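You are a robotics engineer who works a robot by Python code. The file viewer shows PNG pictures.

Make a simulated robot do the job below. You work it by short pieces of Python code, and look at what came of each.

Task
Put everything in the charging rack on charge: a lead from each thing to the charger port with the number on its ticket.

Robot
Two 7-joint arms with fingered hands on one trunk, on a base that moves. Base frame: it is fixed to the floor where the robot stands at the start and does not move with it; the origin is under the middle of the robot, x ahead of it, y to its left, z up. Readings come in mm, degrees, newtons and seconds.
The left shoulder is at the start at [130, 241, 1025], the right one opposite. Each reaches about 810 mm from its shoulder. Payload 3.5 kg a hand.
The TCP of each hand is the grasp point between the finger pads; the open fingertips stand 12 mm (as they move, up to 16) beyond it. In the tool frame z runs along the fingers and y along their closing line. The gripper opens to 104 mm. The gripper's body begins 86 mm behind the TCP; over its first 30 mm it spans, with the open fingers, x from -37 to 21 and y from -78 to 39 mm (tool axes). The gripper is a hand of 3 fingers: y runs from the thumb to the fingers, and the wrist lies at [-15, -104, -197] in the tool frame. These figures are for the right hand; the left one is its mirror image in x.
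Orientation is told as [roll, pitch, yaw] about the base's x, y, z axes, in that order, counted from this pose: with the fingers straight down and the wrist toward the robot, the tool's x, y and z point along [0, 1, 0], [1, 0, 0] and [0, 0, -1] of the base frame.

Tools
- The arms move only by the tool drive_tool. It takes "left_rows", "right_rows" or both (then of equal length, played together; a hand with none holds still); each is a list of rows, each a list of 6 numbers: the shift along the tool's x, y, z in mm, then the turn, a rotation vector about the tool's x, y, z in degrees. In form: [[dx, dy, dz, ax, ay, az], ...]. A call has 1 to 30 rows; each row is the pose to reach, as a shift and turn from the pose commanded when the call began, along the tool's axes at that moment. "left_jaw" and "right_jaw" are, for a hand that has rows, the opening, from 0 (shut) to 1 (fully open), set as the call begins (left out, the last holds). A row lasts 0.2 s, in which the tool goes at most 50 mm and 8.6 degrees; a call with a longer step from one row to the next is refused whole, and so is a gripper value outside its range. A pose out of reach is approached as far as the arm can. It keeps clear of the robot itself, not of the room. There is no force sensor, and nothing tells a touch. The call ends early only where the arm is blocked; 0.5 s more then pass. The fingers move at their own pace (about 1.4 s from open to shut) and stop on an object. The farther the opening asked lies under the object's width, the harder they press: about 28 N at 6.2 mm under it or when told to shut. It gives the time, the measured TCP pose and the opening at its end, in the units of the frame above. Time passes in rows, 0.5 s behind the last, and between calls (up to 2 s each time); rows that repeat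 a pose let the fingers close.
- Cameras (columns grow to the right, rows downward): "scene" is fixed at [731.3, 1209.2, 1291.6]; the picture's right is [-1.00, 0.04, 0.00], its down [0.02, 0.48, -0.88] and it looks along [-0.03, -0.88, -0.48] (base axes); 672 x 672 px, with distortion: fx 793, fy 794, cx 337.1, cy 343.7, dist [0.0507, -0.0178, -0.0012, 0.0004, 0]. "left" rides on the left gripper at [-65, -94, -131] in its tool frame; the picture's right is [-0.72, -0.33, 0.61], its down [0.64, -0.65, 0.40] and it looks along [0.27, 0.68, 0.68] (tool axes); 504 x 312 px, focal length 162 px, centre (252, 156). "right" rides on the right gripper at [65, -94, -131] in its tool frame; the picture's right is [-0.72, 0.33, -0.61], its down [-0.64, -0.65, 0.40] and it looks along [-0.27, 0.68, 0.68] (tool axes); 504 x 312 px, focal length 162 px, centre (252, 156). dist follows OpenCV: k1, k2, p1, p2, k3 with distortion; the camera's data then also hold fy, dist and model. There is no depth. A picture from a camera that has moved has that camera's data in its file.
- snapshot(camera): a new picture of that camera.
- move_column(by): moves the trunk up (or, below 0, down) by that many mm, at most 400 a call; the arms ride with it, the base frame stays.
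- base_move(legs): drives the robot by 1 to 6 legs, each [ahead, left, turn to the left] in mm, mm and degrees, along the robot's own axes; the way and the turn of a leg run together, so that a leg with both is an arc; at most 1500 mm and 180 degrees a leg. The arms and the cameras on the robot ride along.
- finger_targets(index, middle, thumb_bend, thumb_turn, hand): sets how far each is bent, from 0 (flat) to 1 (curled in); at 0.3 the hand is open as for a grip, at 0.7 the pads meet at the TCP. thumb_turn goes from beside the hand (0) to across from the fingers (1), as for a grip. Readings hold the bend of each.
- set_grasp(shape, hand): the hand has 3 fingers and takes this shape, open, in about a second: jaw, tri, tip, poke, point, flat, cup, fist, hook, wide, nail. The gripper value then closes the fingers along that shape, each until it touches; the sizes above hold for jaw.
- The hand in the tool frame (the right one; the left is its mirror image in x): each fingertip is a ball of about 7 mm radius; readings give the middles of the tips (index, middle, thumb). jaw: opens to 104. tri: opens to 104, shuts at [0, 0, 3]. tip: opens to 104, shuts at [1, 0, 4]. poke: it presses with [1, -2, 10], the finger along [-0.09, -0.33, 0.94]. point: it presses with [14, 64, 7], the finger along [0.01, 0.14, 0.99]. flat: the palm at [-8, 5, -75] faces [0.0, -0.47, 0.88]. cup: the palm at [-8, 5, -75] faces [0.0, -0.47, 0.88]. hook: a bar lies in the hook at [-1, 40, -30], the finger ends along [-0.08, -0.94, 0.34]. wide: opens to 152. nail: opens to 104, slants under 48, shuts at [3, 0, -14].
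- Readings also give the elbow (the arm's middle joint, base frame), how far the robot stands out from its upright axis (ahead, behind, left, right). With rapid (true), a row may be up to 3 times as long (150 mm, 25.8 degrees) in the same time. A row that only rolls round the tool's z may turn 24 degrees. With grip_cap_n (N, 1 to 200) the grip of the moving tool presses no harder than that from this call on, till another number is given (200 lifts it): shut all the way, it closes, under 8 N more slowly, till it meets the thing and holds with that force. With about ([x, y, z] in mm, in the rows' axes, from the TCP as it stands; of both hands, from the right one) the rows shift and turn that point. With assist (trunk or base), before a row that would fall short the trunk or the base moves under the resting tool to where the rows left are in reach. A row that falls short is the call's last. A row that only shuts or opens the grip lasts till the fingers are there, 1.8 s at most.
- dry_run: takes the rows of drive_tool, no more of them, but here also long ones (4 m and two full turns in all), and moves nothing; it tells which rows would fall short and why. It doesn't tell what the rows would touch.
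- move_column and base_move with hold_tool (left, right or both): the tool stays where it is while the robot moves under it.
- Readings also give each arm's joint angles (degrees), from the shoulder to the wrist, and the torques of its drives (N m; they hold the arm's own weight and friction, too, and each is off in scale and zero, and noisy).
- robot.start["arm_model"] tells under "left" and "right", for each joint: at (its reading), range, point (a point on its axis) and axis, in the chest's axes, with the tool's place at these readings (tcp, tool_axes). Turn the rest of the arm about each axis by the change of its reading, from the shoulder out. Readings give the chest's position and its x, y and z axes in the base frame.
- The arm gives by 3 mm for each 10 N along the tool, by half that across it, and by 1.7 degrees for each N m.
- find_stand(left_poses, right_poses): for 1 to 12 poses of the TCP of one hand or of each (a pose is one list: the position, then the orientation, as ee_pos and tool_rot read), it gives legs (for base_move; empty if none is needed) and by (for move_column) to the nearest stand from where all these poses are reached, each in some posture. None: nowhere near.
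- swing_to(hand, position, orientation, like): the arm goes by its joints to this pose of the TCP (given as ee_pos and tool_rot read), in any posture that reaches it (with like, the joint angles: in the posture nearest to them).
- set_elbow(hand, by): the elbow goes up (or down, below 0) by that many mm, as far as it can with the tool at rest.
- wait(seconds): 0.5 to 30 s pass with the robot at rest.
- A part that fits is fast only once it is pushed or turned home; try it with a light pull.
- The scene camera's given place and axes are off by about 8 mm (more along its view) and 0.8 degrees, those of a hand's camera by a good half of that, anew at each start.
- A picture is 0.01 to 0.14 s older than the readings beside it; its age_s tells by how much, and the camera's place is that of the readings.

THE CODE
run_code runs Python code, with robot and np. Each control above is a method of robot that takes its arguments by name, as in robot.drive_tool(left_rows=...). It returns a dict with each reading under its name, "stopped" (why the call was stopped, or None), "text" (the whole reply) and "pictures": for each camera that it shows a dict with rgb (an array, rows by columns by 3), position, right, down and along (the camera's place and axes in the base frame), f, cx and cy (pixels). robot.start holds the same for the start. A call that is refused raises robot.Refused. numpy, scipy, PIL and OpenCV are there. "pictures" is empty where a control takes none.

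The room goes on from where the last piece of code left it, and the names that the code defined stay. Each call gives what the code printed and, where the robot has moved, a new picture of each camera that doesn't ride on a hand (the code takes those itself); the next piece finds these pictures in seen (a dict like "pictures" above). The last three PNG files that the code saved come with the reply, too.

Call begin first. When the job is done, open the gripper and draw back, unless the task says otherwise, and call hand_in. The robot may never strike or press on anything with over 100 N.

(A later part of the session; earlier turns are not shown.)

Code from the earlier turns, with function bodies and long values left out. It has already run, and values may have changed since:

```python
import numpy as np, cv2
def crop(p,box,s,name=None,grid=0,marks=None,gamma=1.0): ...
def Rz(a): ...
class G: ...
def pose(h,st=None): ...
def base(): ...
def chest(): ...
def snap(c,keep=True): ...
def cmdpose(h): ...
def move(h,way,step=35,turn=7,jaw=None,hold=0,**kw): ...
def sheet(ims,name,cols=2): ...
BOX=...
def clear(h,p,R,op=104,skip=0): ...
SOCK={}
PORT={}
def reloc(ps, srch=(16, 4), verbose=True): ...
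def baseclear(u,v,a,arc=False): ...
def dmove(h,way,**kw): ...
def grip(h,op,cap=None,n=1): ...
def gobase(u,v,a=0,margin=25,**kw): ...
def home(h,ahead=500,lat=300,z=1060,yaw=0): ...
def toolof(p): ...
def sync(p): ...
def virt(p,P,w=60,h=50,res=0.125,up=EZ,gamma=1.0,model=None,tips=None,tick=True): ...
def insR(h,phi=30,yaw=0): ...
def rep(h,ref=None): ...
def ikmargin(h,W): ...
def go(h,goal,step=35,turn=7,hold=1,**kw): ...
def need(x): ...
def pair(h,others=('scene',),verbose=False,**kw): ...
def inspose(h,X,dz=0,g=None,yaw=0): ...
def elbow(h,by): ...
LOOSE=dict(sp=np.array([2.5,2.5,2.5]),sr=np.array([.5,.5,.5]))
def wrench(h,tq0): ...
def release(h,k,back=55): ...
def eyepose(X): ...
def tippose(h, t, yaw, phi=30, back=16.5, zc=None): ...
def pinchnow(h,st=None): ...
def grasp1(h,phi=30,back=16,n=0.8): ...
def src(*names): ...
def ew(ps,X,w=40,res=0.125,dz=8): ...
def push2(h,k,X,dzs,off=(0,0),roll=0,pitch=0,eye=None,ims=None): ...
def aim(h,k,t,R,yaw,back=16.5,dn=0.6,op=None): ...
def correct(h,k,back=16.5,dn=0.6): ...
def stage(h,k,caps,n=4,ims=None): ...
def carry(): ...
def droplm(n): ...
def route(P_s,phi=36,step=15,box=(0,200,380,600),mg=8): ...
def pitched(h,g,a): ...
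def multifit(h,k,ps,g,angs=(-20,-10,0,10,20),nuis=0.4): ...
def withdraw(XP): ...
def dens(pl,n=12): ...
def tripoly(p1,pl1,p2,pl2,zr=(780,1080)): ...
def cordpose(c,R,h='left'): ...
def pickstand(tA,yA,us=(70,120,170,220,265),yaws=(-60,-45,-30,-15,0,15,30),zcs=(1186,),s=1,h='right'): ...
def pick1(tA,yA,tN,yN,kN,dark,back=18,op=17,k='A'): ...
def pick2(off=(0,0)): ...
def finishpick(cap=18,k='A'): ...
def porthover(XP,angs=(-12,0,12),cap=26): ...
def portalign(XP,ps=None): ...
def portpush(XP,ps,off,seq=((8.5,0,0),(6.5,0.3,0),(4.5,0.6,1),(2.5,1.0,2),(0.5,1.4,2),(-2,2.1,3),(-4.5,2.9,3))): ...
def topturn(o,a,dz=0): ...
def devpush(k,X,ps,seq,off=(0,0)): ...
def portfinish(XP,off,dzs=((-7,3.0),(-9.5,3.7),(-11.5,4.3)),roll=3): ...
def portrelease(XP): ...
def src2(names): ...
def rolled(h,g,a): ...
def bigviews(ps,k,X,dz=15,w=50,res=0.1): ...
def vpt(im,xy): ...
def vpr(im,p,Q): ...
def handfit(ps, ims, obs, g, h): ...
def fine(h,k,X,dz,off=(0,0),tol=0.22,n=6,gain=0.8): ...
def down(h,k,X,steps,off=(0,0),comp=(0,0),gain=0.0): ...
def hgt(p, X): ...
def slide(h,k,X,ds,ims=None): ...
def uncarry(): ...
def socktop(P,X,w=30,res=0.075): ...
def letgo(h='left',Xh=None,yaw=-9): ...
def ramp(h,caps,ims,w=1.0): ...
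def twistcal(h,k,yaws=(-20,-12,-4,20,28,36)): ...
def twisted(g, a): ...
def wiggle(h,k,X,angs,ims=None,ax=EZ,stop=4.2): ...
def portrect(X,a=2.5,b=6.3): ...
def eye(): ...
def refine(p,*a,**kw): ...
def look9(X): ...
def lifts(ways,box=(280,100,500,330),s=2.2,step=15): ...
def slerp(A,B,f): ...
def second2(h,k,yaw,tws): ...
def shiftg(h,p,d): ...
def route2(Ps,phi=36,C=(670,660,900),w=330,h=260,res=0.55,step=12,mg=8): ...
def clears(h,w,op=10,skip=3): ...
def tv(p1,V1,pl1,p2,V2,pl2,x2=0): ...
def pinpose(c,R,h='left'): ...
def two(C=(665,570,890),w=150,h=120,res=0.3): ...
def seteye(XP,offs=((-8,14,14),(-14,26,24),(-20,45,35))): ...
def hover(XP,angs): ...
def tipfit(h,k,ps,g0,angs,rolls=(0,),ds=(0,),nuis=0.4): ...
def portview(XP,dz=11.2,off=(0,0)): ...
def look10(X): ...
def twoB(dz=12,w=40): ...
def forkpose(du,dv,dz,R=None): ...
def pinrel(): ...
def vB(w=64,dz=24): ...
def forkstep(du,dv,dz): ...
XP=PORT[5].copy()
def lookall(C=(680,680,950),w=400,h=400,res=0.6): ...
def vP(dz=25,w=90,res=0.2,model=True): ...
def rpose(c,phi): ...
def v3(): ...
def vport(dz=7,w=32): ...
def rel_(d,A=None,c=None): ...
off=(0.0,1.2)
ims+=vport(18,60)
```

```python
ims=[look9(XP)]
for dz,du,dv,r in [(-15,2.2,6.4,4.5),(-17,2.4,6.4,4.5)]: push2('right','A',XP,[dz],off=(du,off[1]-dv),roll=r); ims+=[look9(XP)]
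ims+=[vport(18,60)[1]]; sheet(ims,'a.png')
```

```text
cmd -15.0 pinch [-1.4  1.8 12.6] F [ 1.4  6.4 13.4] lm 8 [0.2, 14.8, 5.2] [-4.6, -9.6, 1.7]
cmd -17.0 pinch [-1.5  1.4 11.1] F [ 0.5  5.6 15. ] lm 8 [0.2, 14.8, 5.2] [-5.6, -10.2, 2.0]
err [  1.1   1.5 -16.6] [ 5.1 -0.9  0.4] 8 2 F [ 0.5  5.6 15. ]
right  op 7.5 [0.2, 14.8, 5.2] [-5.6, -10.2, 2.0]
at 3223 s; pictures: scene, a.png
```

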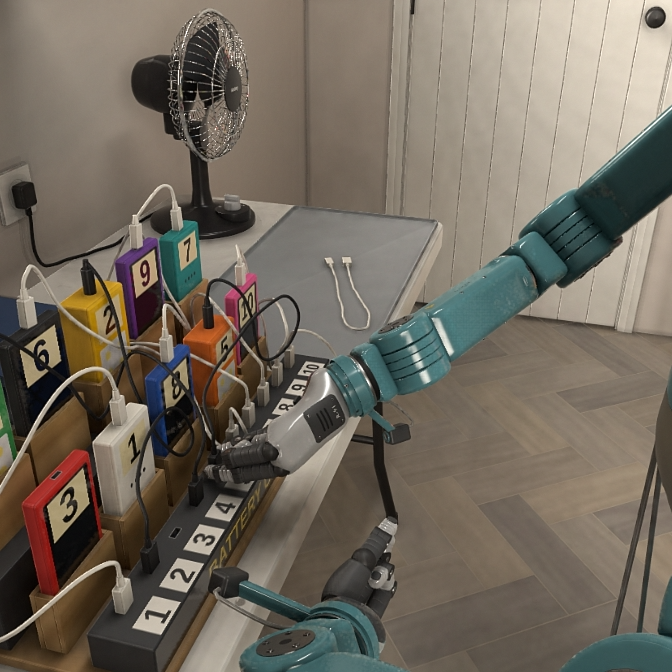

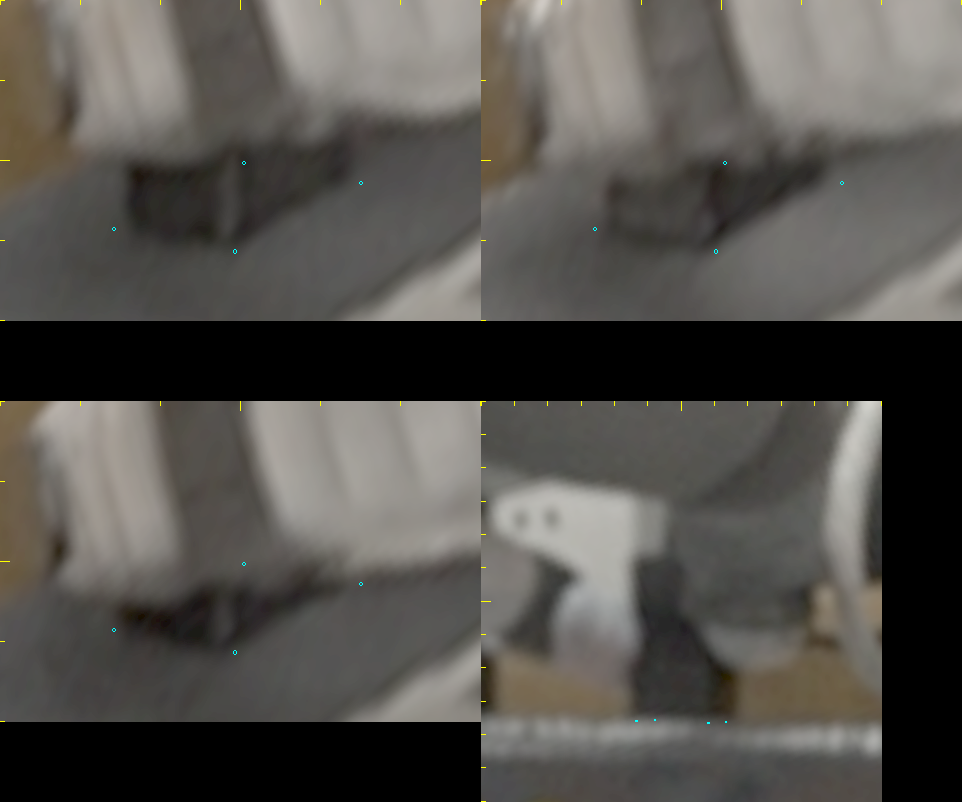

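```python
ims=[]
for dz,du,dv,r in [(-11,1.6,4.2,4),(-7,1.2,2.5,3.5),(-4,1.0,1.5,3)]: push2('right','A',XP,[dz],off=(du,off[1]-dv),roll=r)
ims+=[look9(XP)]
for dz,du,dv,r in [(-10,1.6,3.8,4),(-14,2.0,5.2,4.5)]: push2('right','A',XP,[dz],off=(du,off[1]-dv),roll=r)
ims+=[look9(XP)]
for dz,du,dv,r in [(-8,1.2,2.8,3.5)]: push2('right','A',XP,[dz],off=(du,off[1]-dv),roll=r)
ims+=[look9(XP)]; sheet(ims,'a.png')
```

```text
cmd -11.0 pinch [-1.7  1.3 12.1] F [5.6 7.3 6.7] lm 8 [0.3, 14.5, 5.3] [-4.3, -10.2, 2.6]
cmd -7.0 pinch [-1.9  1.5 13.3] F [6.3 6.3 0.5] lm 8 [0.3, 14.5, 5.3] [-3.9, -10.1, 1.8]
cmd -4.0 pinch [-1.7  0.5 14.3] F [ 5.6  5.1 -4.4] lm 8 [1.5, 13.0, 4.2] [-2.5, -10.6, 1.7]
cmd -10.0 pinch [-1.7  1.  12.8] F [3.4 4.7 5.3] lm 8 [1.5, 14.3, 4.5] [-4.0, -11.0, 2.7]
cmd -14.0 pinch [-1.7  1.3 12. ] F [4.5 6.4 8.3] lm 8 [1.5, 14.3, 4.5] [-4.4, -10.3, 2.0]
cmd -8.0 pinch [-1.7  1.3 13.2] F [5.8 6.2 1.2] lm 8 [1.5, 14.3, 4.5] [-3.7, -10.5, 2.8]
at 3230 s; pictures: scene, a.png
```

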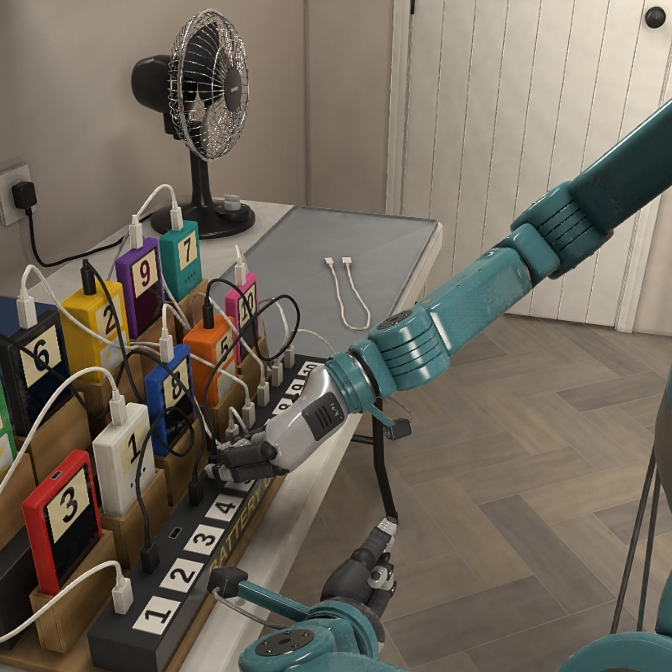

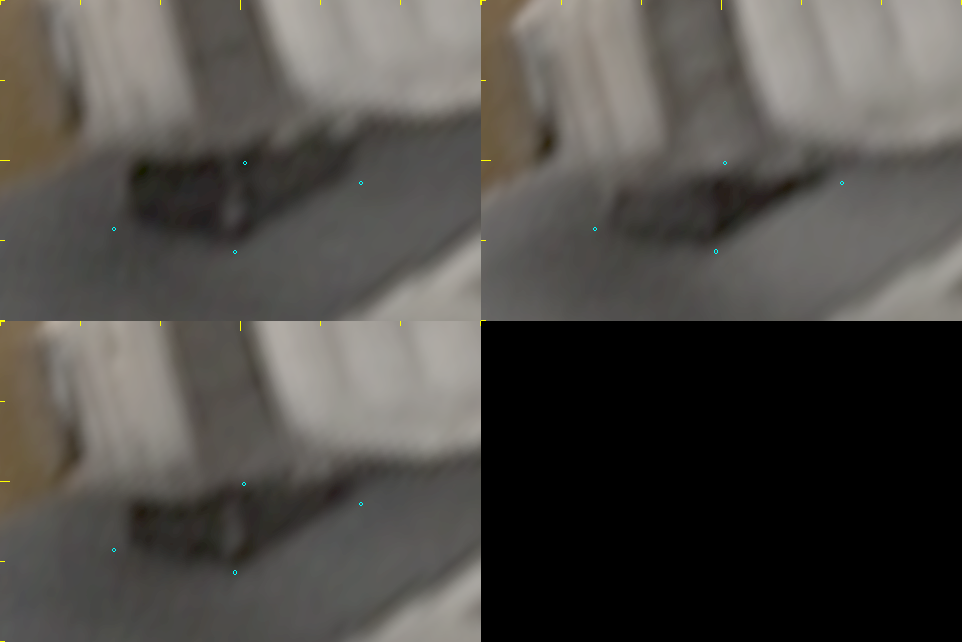

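```python
portrelease(XP); ims=G.ims
p_,R_=cmdpose('right'); need(move('right',[(p_+[-30,0,5],R_)],step=10))
E=snap('left'); refine(E,**LOOSE); P=snap('right'); refine(P,**LOOSE)
sheet(ims,'a.png'); sheet([virt(E,XP+[-20,-20,30],200,160,0.35,gamma=0.7),virt(P,XP+[0,-20,30],200,160,0.35,gamma=0.7)],'b.png')
```

```text
at 3234 s; pictures: scene, a.png, b.png
```

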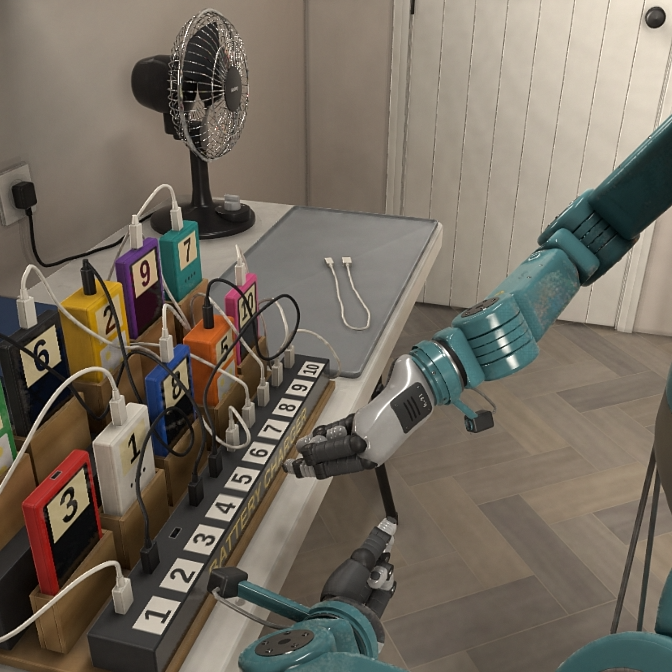

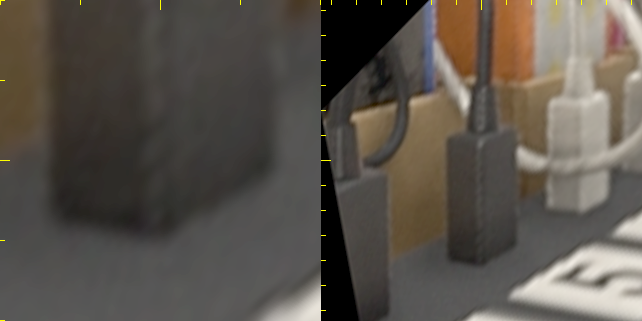

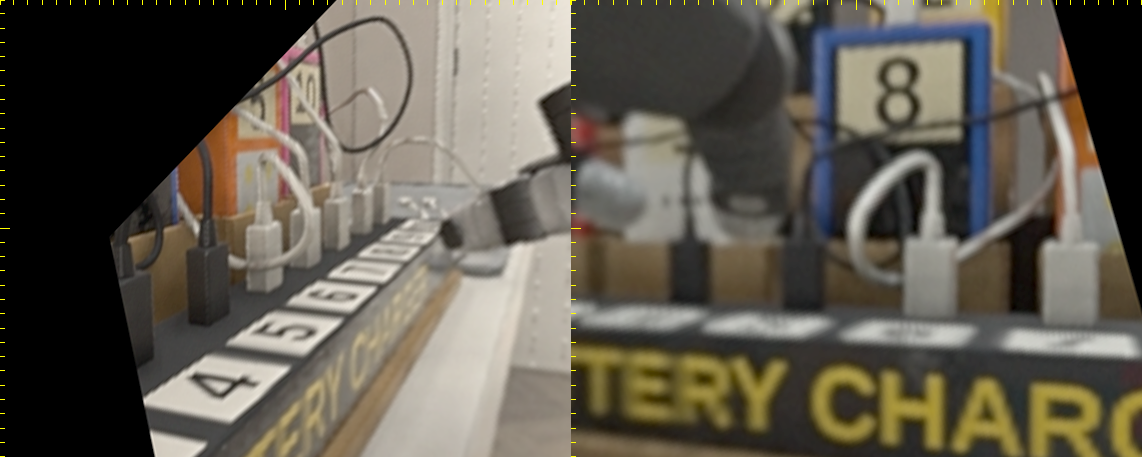

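```python
G.useeye=False; G.done.append(5); BOX['port5']=((612,PORT[5][1]-12,780),(630,PORT[5][1]+12,850)); BOX['cord5']=((560,590,830),(680,790,975))
pe,Re=eyepose(XP); need(dmove('left',(pe+[-40,150,40],Re),step=25,margin=8))
p_,R_=cmdpose('right'); need(move('right',[(p_+[-10,0,90],R_),(p_+[0,-10,230],insR('right',40,0))],step=25))
need(go('right',home('right',z=1180,ahead=500,lat=280)))
need(go('left',home('left',z=1180,ahead=400,lat=200)))
S=snap('scene'); crop(S,(0,170,350,560),3).save('a.png'); print(pose('left')[0].round(),pose('right')[0].round(), SOCK[9],SOCK[7])
```

```text
[ 452.  922. 1181.] [ 551.  441. 1183.] [752.35 666.95 974.7 ] [752.1  570.72 962.36]
at 3248 s; pictures: scene, a.png
```

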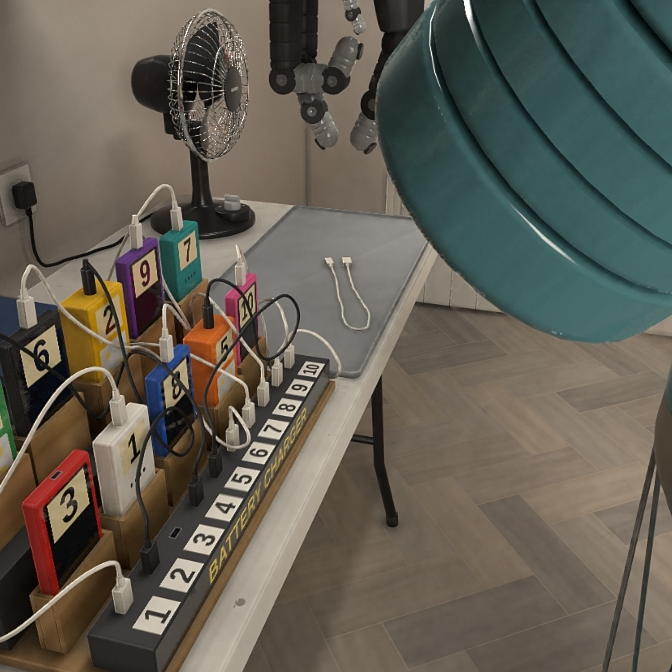

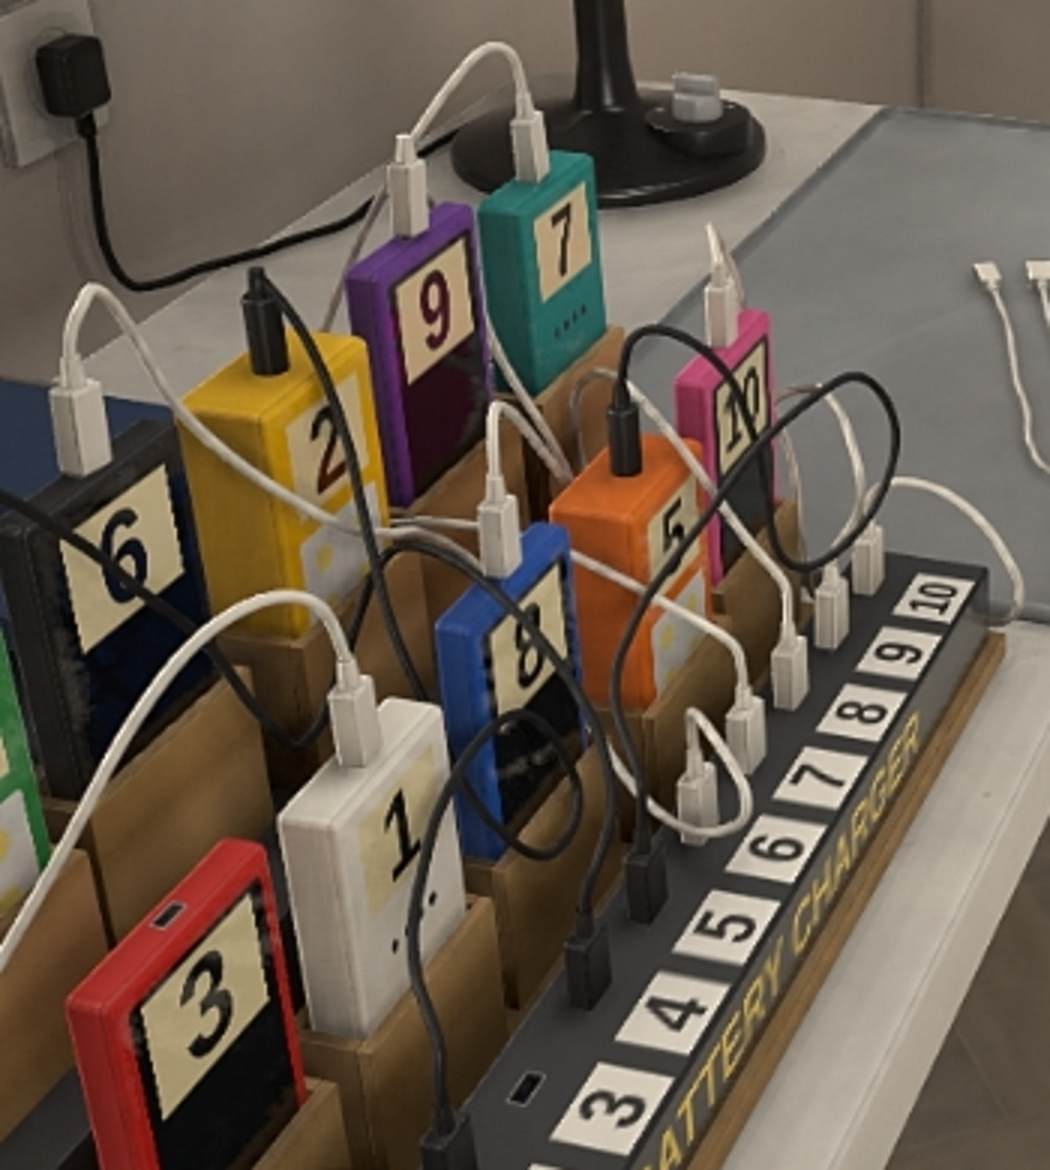

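```python
X=SOCK[9].copy()
need(gobase(70,X[1]-170,0)); print(reloc([snap('left'),snap('right')]),base(),chest()[0])
grip('left',24,cap=200,n=2); G.g['left']=grasp1('left',32,16,0.7)
p_,R_=inspose('left',X+[-55,0,0],22); print(clears('left',(p_,R_)))
need(go('left',(p_,R_),step=25,margin=12,hold=2)); print(G.st['left_joint angles'])
ps=pair('left',('scene',),**LOOSE); print(ps[0].get('nlm'))
sheet([virt(p,X+[0,0,14],60,60,0.1,gamma=0.8,tips=[(X,1)]) for p in ps],'a.png')
```

```text
left dx [ 1.32 -2.91 -0.25 -0.05  0.01 -0.09] lm 10/10 med 0.07
right no landmarks
True [ 73.69 497.15   0.07] [ 123.68  497.04 1191.6 ]
{}
[94.7, 55.1, -96.0, 105.8, 59.2, -19.1, -40.2]
7
at 3256 s; pictures: scene, a.png
```

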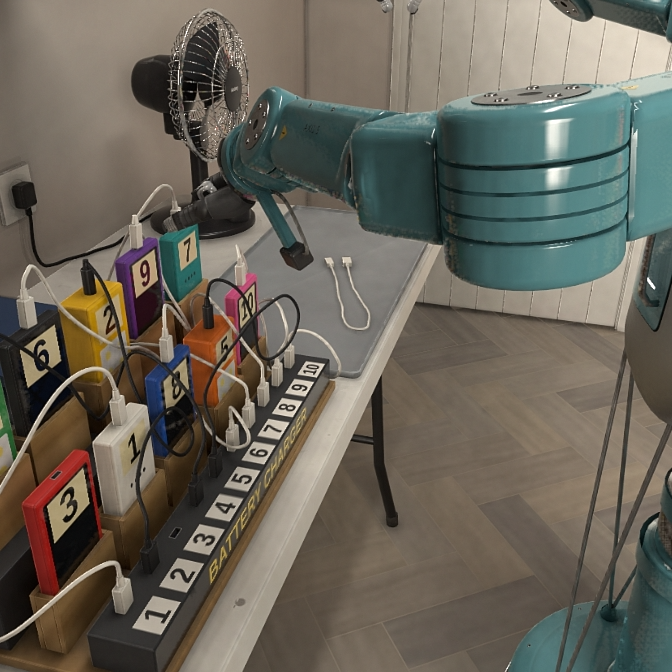

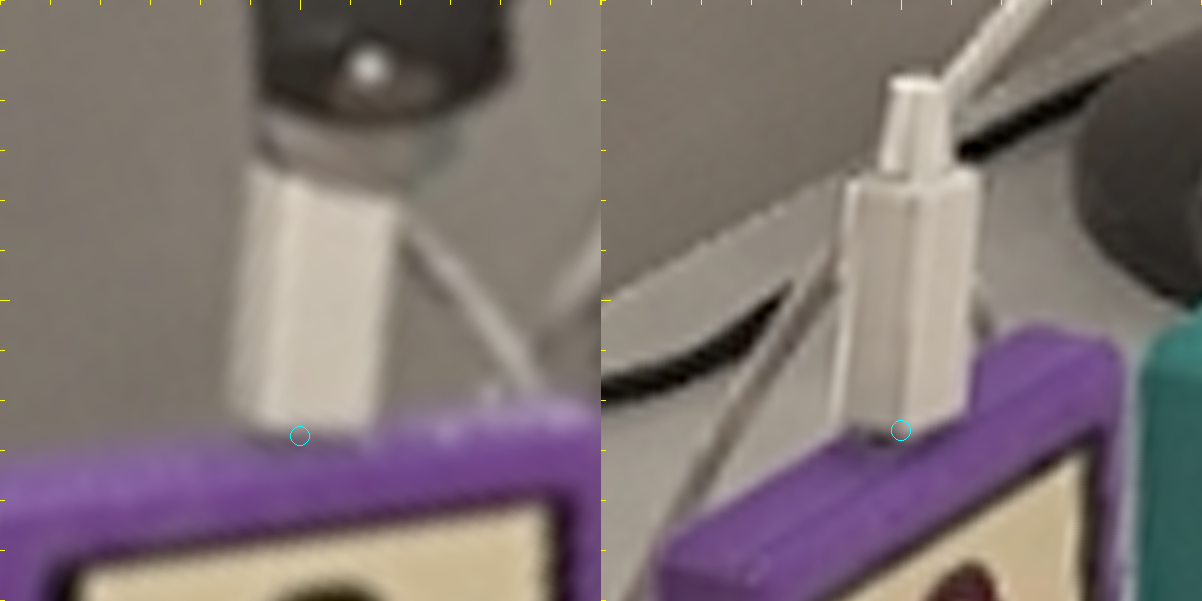

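```python
sync(ps[0]); elbow('left',-35); print(G.st['left_joint angles'])
G.g['left']=grasp1('left',32,14.5,1.0); grip('left',20,cap=200,n=3)
need(move('left',[inspose('left',X+[-25,-1.5,0],3),inspose('left',X+[0,-1.5,0],2)],step=6,hold=2))
p=fine('left','C',X,2,off=(0,-1.5),gain=0.6,tol=0.4,n=3); G.tq0=np.array(G.st['left_joint torques'])
def vC(w=56,dz=14,res=0.14):
    ps=pair('left',('scene',),**LOOSE); G.ps=ps; a,A=toolof(ps[0]); print('pinch',(a+A@pinchnow('left')-X).round(1),'F',wrench('left',G.tq0).round(1),'h',hgt(ps[0],X),ps[0].get('nlm')); rep('left')
    return [virt(p,X+[0,0,dz],w,w,res,gamma=0.8,tips=[(X,0.6)]) for p in ps]
sheet(vC(),'a.png')
```

```text
[81.9, 54.6, -80.0, 105.5, 62.7, -25.7, -49.7]
[ 0.13  0.75 -0.19] [ 0.39 -0.23 -0.03] 
pinch [-0.5 -1.  16.5] F [-0. -0. -0.] h 1.1 8
left  op 18.4 [-0.6, 16.5, 4.3] [0.0, -18.2, 2.8]
at 3262 s; pictures: scene, a.png
```

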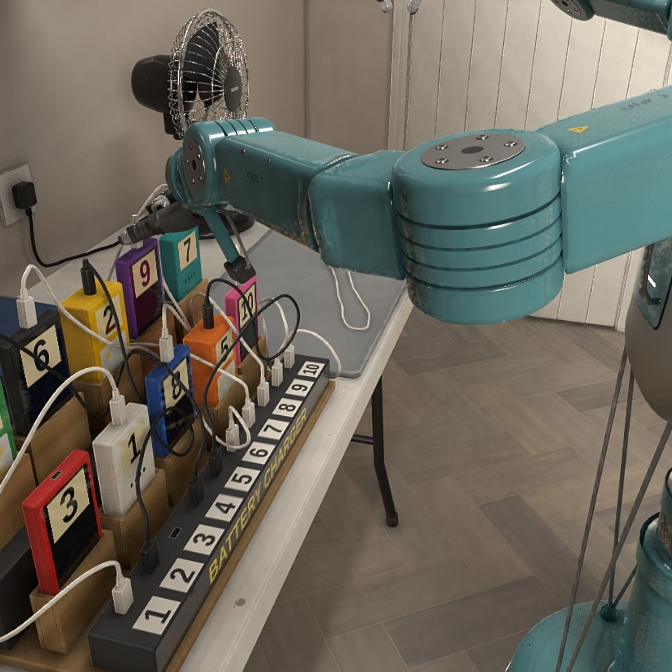

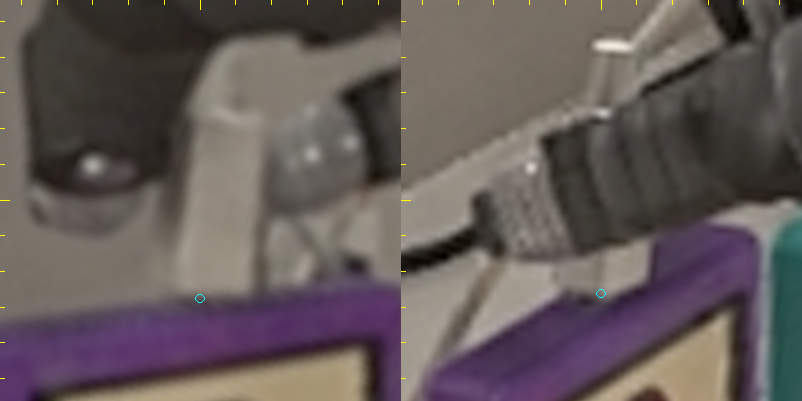

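```python
grip('left',0,cap=4,n=7); grip('left',0,cap=8,n=2); ims=vC()
grip('left',0,cap=12,n=2); slide('left','C',X,[(0,0.8,-1),(0,0.8,-1.5),(0,0.3,-1.5)]); ims+=vC(); sheet(ims,'a.png')
```

```text
pinch [-0.5 -1.8 16.6] F [ 0.4 -0.2  0.1] h 1.1 8
left  op 3.1 [-0.3, 11.6, 5.2] [-0.7, -11.8, 2.4]
(0, 0.8, -1) is 2.10 pic 1.1 xy [-0.22 -0.78] F [ 2.8 -1.7  0.4] [-0.1, -10.5, 3.3]
(0, 0.8, -1.5) is 1.05 pic 1.1 xy [ 0.05 -0.95] F [-0.5 -1.2  3.9] [0.9, -11.8, 2.0]
(0, 0.3, -1.5) is 0.57 pic 1.1 xy [ 0.25 -0.55] F [-0.4 -1.3  5.1] [0.9, -11.8, 2.0]
pinch [-0.8 -0.5 15.1] F [-0.4 -1.3  5.1] h 1.1 8
left  op 4.1 [0.4, 11.6, 4.8] [0.9, -11.8, 2.0]
at 3267 s; pictures: scene, a.png
```

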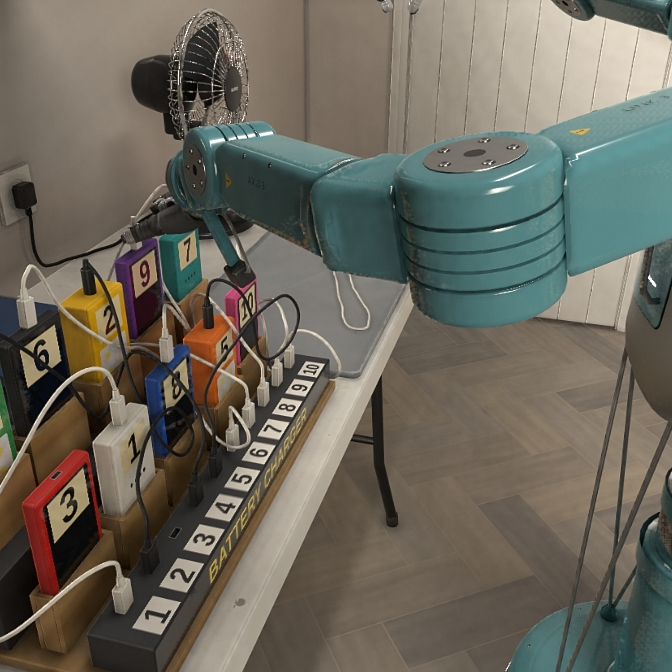

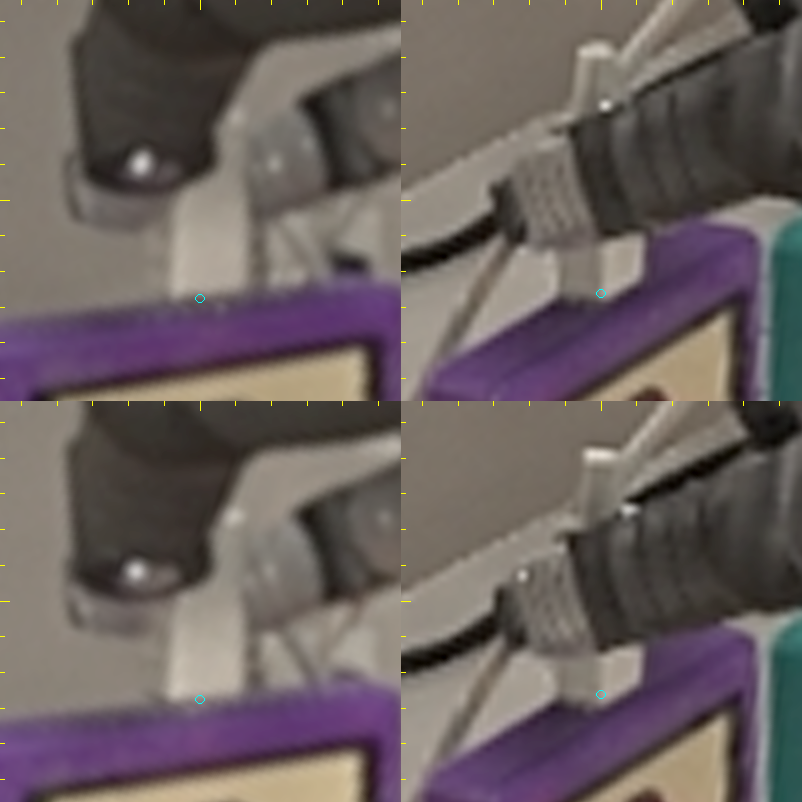

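```python
grip('left',0,cap=16,n=2); slide('left','C',X,[(0,0.3,-1.5),(0,0.3,-1.5),(0,0.2,-1.5)]); ims=vC(40,8,0.1); sheet(ims,'a.png')
```

```text
(0, 0.3, -1.5) is -0.23 pic 1.1 xy [ 0.02 -0.71] F [ 2.4 -1.9  4.3] [0.9, -11.8, 2.0]
(0, 0.3, -1.5) is -0.24 pic 1.1 xy [ 0.25 -0.5 ] F [ 0.7 -1.6  6. ] [0.9, -11.8, 2.0]
(0, 0.2, -1.5) is -0.77 pic 1.1 xy [ 0.13 -0.19] F [ 1.3 -2.7  6.8] [0.9, -11.8, 2.0]
pinch [-1.1 -0.1 13.8] F [ 1.3 -2.7  6.8] h 1.1 7
left  op 3.6 [0.4, 11.6, 4.8] [0.9, -11.8, 2.0]
at 3270 s; pictures: scene, a.png
```

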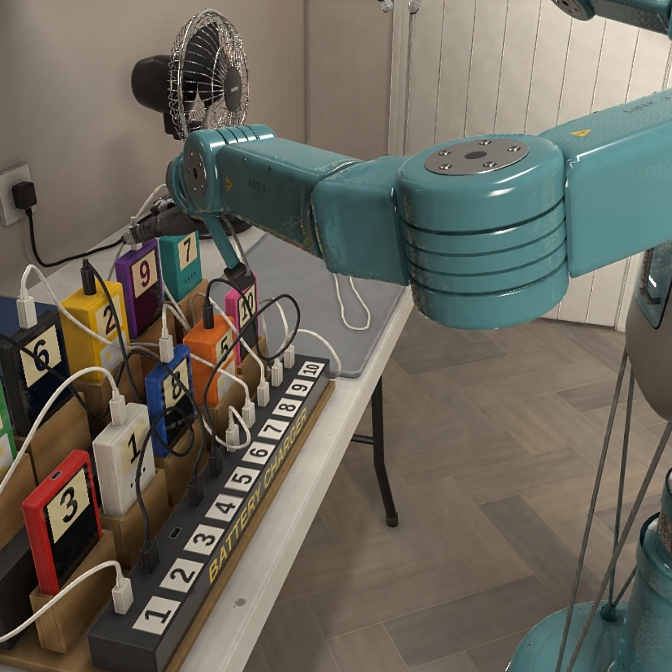

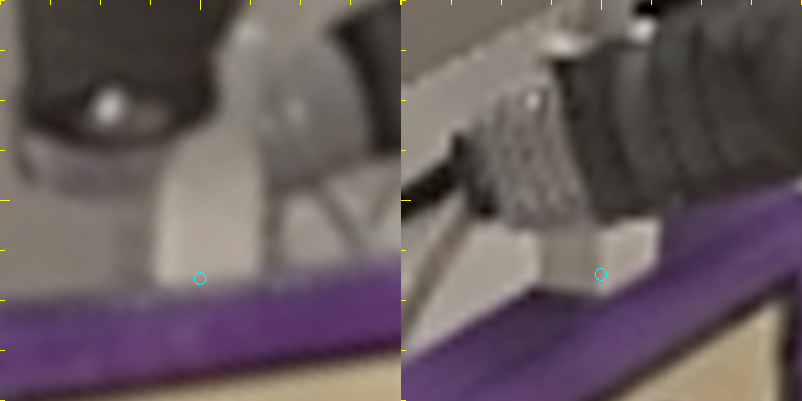

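```python
slide('left','C',X,[(0,0,-1.5),(0,0,-1.5)]); ims=vC(40,8,0.1)[1:]
slide('left','C',X,[(0,-0.5,4),(0,-0.5,4),(0,0,3),(0,0,2.5),(0,0,1.5)]); ims+=vC(40,8,0.1)[1:]
slide('left','C',X,[(0,0,-4),(0,0.3,-4),(0,0.4,-4),(0,0.2,-2.5)]); ims+=vC(40,8,0.1)[1:]
slide('left','C',X,[(0,-0.5,4),(0,-0.3,4)]); ims+=vC(40,8,0.1)[1:]
sheet(ims,'a.png')
```

```text
(0, 0, -1.5) is -1.13 pic 1.1 xy [ 0.02 -0.19] F [ 2.2 -2.2  7.9] [0.9, -11.8, 2.0]
(0, 0, -1.5) is -1.35 pic 1.1 xy [ 0.06 -0.34] F [ 0.9 -0.4 10.5] [0.9, -11.8, 2.0]
pinch [-1.2 -0.2 13.1] F [ 0.9 -0.4 10.5] h 1.1 8
left  op 3.2 [0.4, 11.6, 4.8] [0.9, -11.8, 2.0]
(0, -0.5, 4) is -0.71 pic 2.5 xy [ 0.24 -0.23] F [ 0.7 -0.9  6.5] [-0.1, -11.1, 2.9]
(0, -0.5, 4) is -0.24 pic 2.5 xy [-0.29 -0.16] F [ 2.7 -1.4  2.3] [-0.1, -11.1, 2.9]
(0, 0, 3) is 0.80 pic 3.4 xy [-0.16 -0.27] F [ 2.3 -1.2 -0.7] [-0.6, -11.5, 3.3]
(0, 0, 2.5) is 2.27 pic 1.1 xy [0.5  1.09] F [ 0.5 -0.1 -2.6] [-0.6, -11.5, 3.3]
(0, 0, 1.5) is 4.54 pic 2.3 xy [0.07 0.44] F [ 2.8 -1.1 -3.3] [-0.8, -12.3, 4.6]
pinch [-0.9  1.7 19. ] F [ 2.8 -1.1 -3.3] h 2.3 8
left  op 3.7 [-0.8, 9.6, 4.0] [-0.8, -12.3, 4.6]
(0, 0, -4) is 1.48 pic 1.1 xy [-0.24  0.09] F [ 1.9 -1.1 -1.4] [-1.2, -11.3, 2.8]
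(0, 0.3, -4) is 1.09 pic 1.1 xy [-0.71 -0.08] F [-0.3 -1.7  5. ] [0.2, -12.3, 3.6]
(0, 0.4, -4) is 0.01 pic 1.1 xy [-0.24 -0.52] F [ 0.4 -2.6  8. ] [-0.1, -11.1, 3.2]
(0, 0.2, -2.5) is -1.00 pic 1.1 xy [-0.31 -0.97] F [ 0.6 -2.6 10.1] [0.2, -10.8, 3.4]
pinch [-1.5 -0.2 13.5] F [ 0.6 -2.6 10.1] h 1.1 8
left  op 3.0 [-2.4, 9.5, 4.5] [0.2, -10.8, 3.4]
(0, -0.5, 4) is 0.25 pic 3.0 xy [-0.63 -0.05] F [ 1.2 -3.   6.4] [-1.3, -11.1, 2.6]
(0, -0.3, 4) is 1.19 pic 3.5 xy [-0.43  0.24] F [ 0.9 -1.8  3.9] [-2.2, -10.7, 3.1]
pinch [-1.5  0.8 15.7] F [ 0.9 -1.8  3.9] h 3.3 8
left  op 3.6 [-2.4, 9.5, 4.5] [-2.2, -10.7, 3.1]
at 3285 s; pictures: scene, a.png
```

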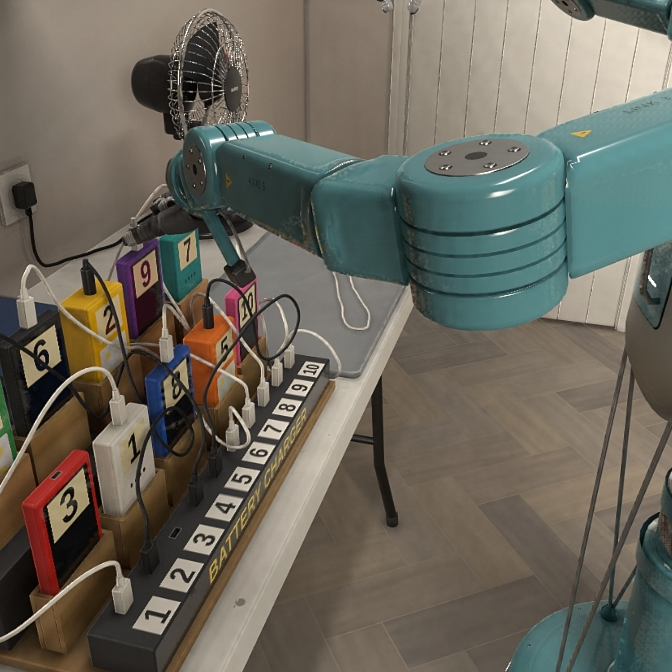

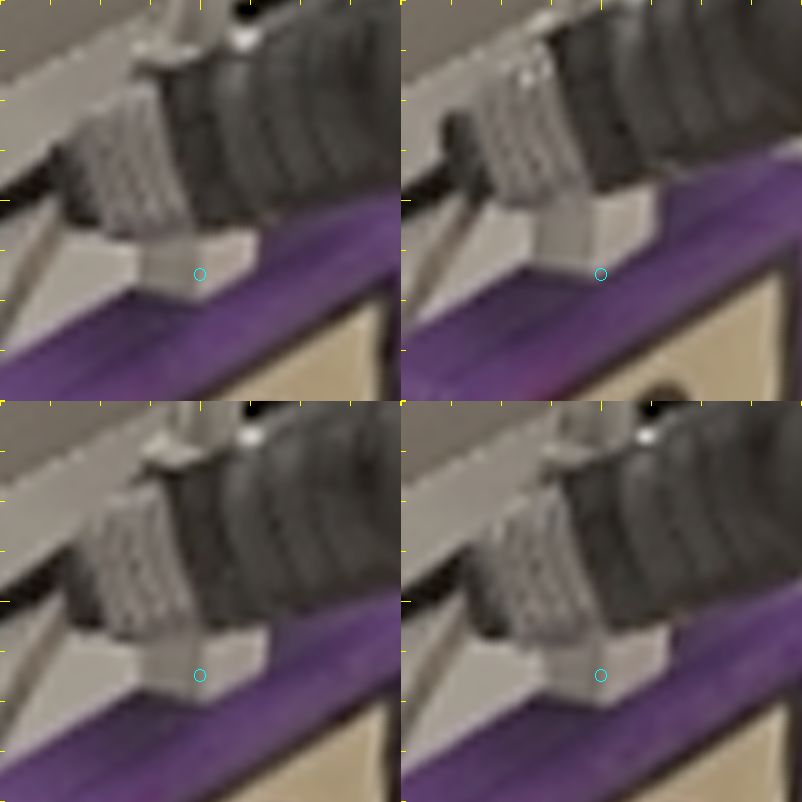

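```python
slide('left','C',X,[(0,0,2)]); pb=release('left','C'); S=snap('scene')
ims=[virt(p,X+[0,0,12],50,50,0.1,gamma=0.8,tips=[(X,0.6)]) for p in (pb,S)]
X=SOCK[7].copy()
need(go('left',inspose('left',X+[-55,0,0],16),step=20,margin=10,hold=2)); print(G.st['left_joint angles'])
ps=pair('left',('scene',),**LOOSE); print(ps[0].get('nlm'))
ims+=[virt(p,X+[0,0,12],50,50,0.1,gamma=0.8,tips=[(X,0.6)]) for p in ps]; sheet(ims,'a.png')
```

```text
(0, 0, 2) is 1.78 pic 1.1 xy [-0.38  0.87] F [-0.1 -1.5  2.3] [-3.4, -11.7, 2.7]
[75.5, 39.6, -74.8, 104.6, 40.5, -35.4, -32.7]
13
at 3292 s; pictures: scene, a.png
```

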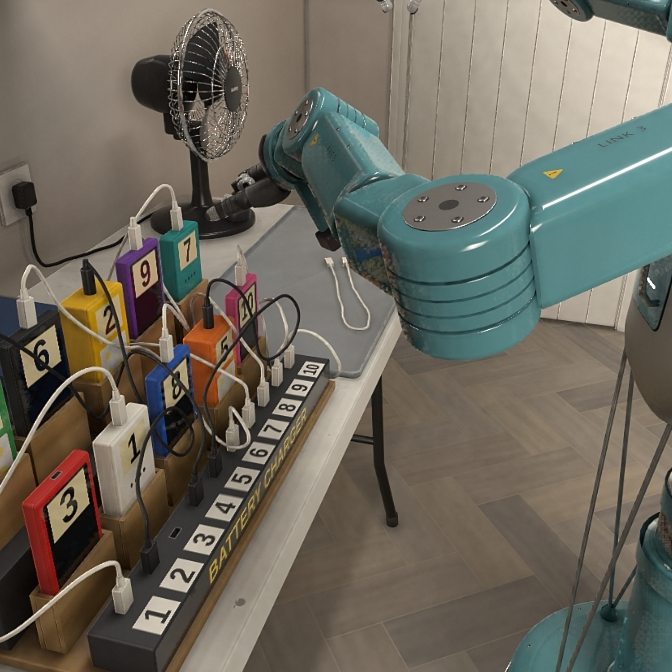

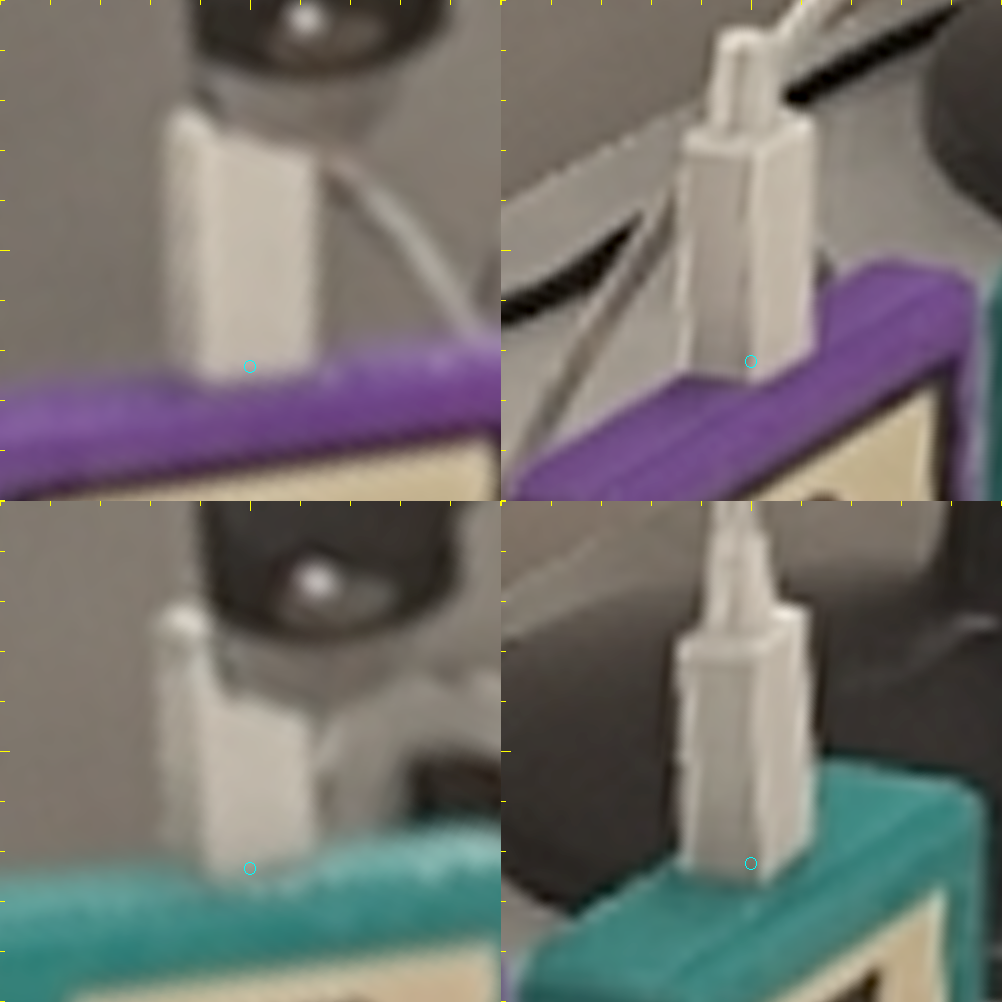

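```python
sync(ps[0]); grip('left',20,cap=200,n=3); G.g['left']=grasp1('left',32,14.5,1.0)
need(move('left',[inspose('left',X+[-25,0.5,0],2),inspose('left',X+[0,0.5,0],0.5)],step=6,hold=2))
p=fine('left','C',X,0.5,off=(0,0.5),gain=0.6,tol=0.4,n=3); G.tq0=np.array(G.st['left_joint torques']); ims=vC(40,8,0.1)
grip('left',0,cap=4,n=7); grip('left',0,cap=8,n=2); grip('left',0,cap=14,n=2)
slide('left','C',X,[(0,0,-2),(0,0,-2),(0,0.2,-2),(0,0.2,-2),(0,0,-1.5)]); ims+=vC(40,8,0.1); sheet(ims,'a.png')
```

```text
[-0.19 -0.46 -0.69] [ 0.35  0.83 -0.8 ] [ 0.82 -0.11  0.2 ] [-0.19 -0.55  0.5 ] 
pinch [-1.1 -0.6 15.5] F [-0. -0. -0.] h 1.1 11
left  op 20.1 [-0.1, 17.2, 3.6] [-0.4, -18.1, 2.6]
(0, 0, -2) is 0.42 pic 1.1 xy [-0.32 -0.39] F [-2.7  1.2  3.7] [0.6, -11.8, 2.6]
(0, 0, -2) is -0.39 pic 1.1 xy [-0.05 -0.41] F [-1.9 -0.1  5.5] [0.6, -11.8, 2.6]
(0, 0.2, -2) is -0.81 pic 1.1 xy [-0.03 -0.63] F [-1.9  0.8  7.2] [0.6, -11.8, 2.6]
(0, 0.2, -2) is -1.14 pic 1.1 xy [-0.23 -0.17] F [-1.1  0.3  9.5] [0.6, -11.8, 2.6]
(0, 0, -1.5) is -1.42 pic 1.1 xy [ 0.06 -0.16] F [-3.1  0.9 11.5] [0.6, -11.8, 2.6]
pinch [-1.2 -0.4 13.1] F [-3.1  0.9 11.5] h 1.1 11
left  op 3.1 [-1.2, 10.5, 5.0] [0.6, -11.8, 2.6]
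at 3305 s; pictures: scene, a.png
```

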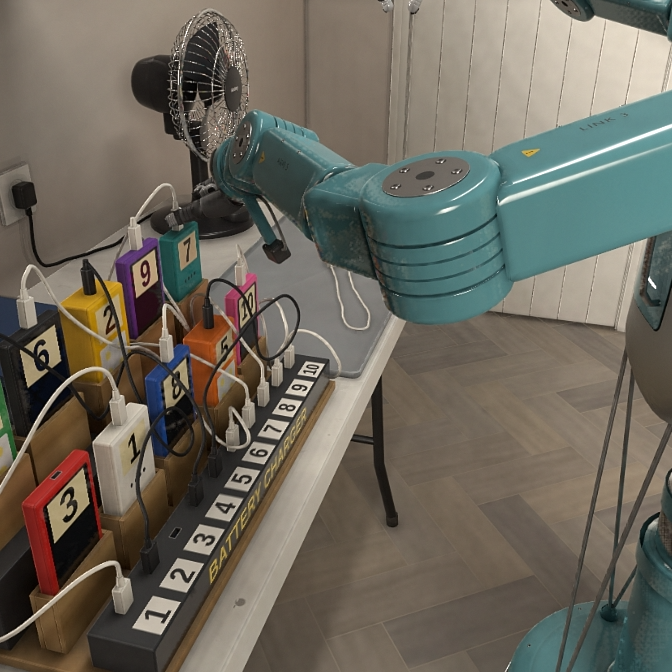

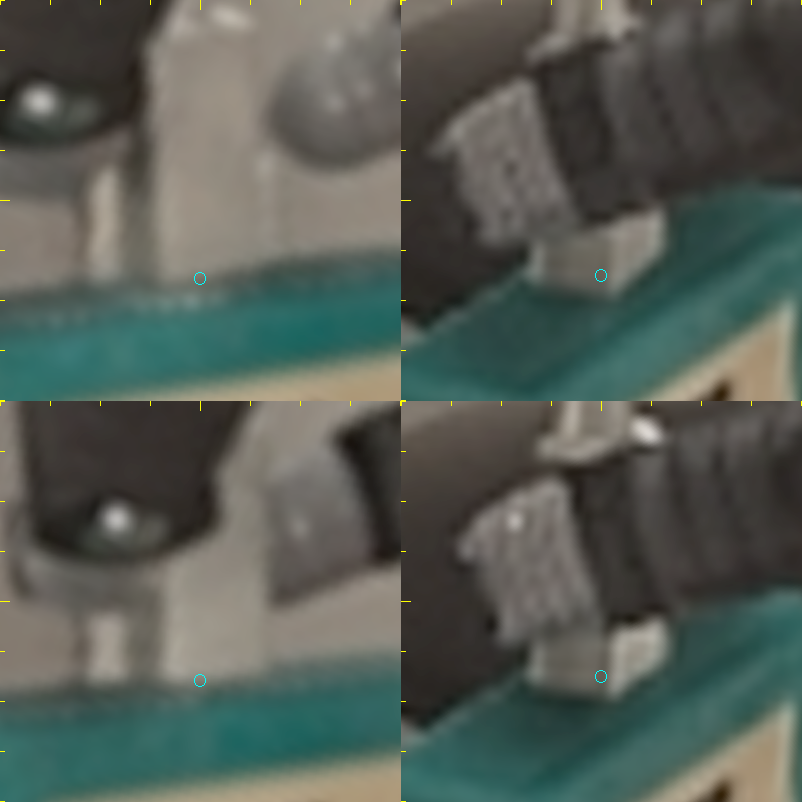

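```python
slide('left','C',X,[(0,-0.2,4),(0,-0.2,4)]); pb=release('left','C'); S=snap('scene')
ims=[virt(p,X+[0,0,12],50,50,0.1,gamma=0.8,tips=[(X,0.6)]) for p in (pb,S)]
p_,R_=cmdpose('left'); need(move('left',(p_+[-40,20,70],R_),step=15,hold=2))
ps=pair('left',('scene',),**LOOSE); X5=SOCK[5]
ims+=[virt(p,X5+[0,0,12],50,50,0.1,gamma=0.55,tips=[(X5,5.6)]) for p in ps]; sheet(ims,'a.png')
```

```text
(0, -0.2, 4) is -0.54 pic 1.1 xy [ 0.74 -0.48] F [-3.2  1.4  7.5] [-0.6, -12.6, 3.3]
(0, -0.2, 4) is 0.46 pic 1.1 xy [ 0.93 -0.39] F [-3.6  1.5  3.8] [-1.4, -11.9, 3.2]
at 3313 s; pictures: scene, a.png
```

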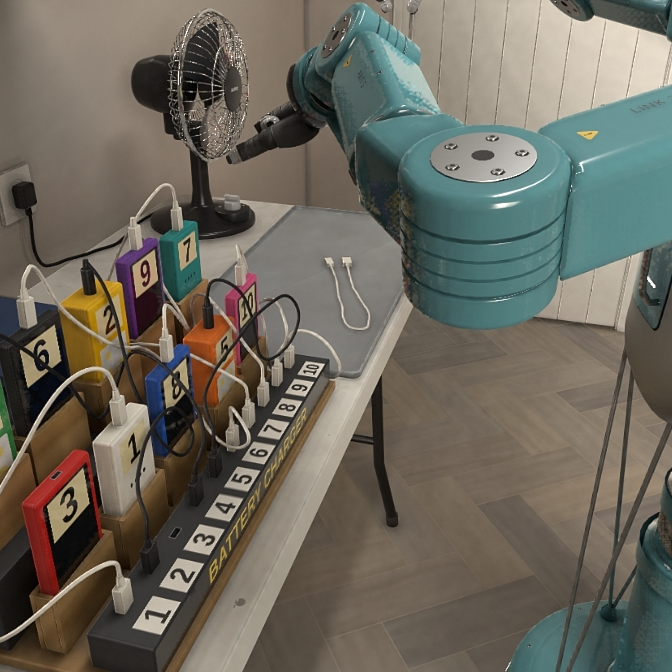

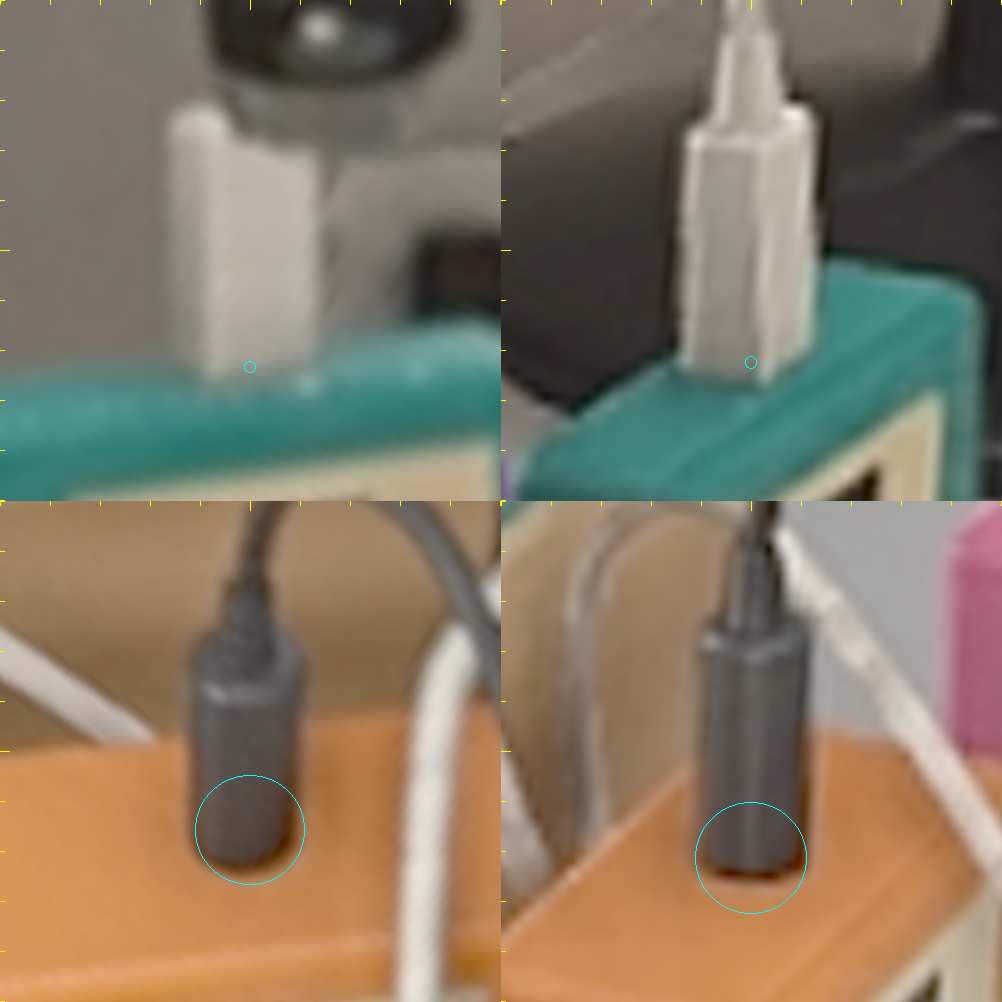

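```python
grip('left',8,cap=200,n=2); need(go('left',home('left',z=1180,ahead=430,lat=340)))
tA=np.array([672,93,746.]); yA=-68.; tN=np.array([703,107,746.]); yN=-68.
src2(['baseclear']); print(baseclear(265,574,30), pose('right')[0].round())
need(gobase(150,560,15)); need(gobase(265,574,30)); print(reloc([snap('left'),snap('right')]),base())
grip('right',17,cap=200,n=2)
pp,Rp=tippose('right',tA,yA,28)
W=[(pp+np.array(d,float),Rp) for d in ([0,0,0],[0,0,60],[0,0,100],[0,0,130])]+[(pp+Rz(yA)@np.array([-45,0,45.]),Rp)]
print(ikmargin('right',W), chest()[0], [clear('right',*w,op=17) for w in W])
```

```text
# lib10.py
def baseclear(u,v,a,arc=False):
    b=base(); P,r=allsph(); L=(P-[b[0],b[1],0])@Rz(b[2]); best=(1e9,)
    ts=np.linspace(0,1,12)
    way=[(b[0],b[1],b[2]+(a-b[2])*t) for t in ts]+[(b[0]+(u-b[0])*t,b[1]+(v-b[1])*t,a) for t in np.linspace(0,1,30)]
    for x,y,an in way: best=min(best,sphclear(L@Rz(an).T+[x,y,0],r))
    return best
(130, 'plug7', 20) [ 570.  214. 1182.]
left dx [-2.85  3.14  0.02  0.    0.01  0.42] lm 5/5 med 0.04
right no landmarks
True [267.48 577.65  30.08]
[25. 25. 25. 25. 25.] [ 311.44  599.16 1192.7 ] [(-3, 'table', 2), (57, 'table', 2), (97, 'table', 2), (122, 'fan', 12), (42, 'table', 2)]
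at 3326 s; pictures: scene
```

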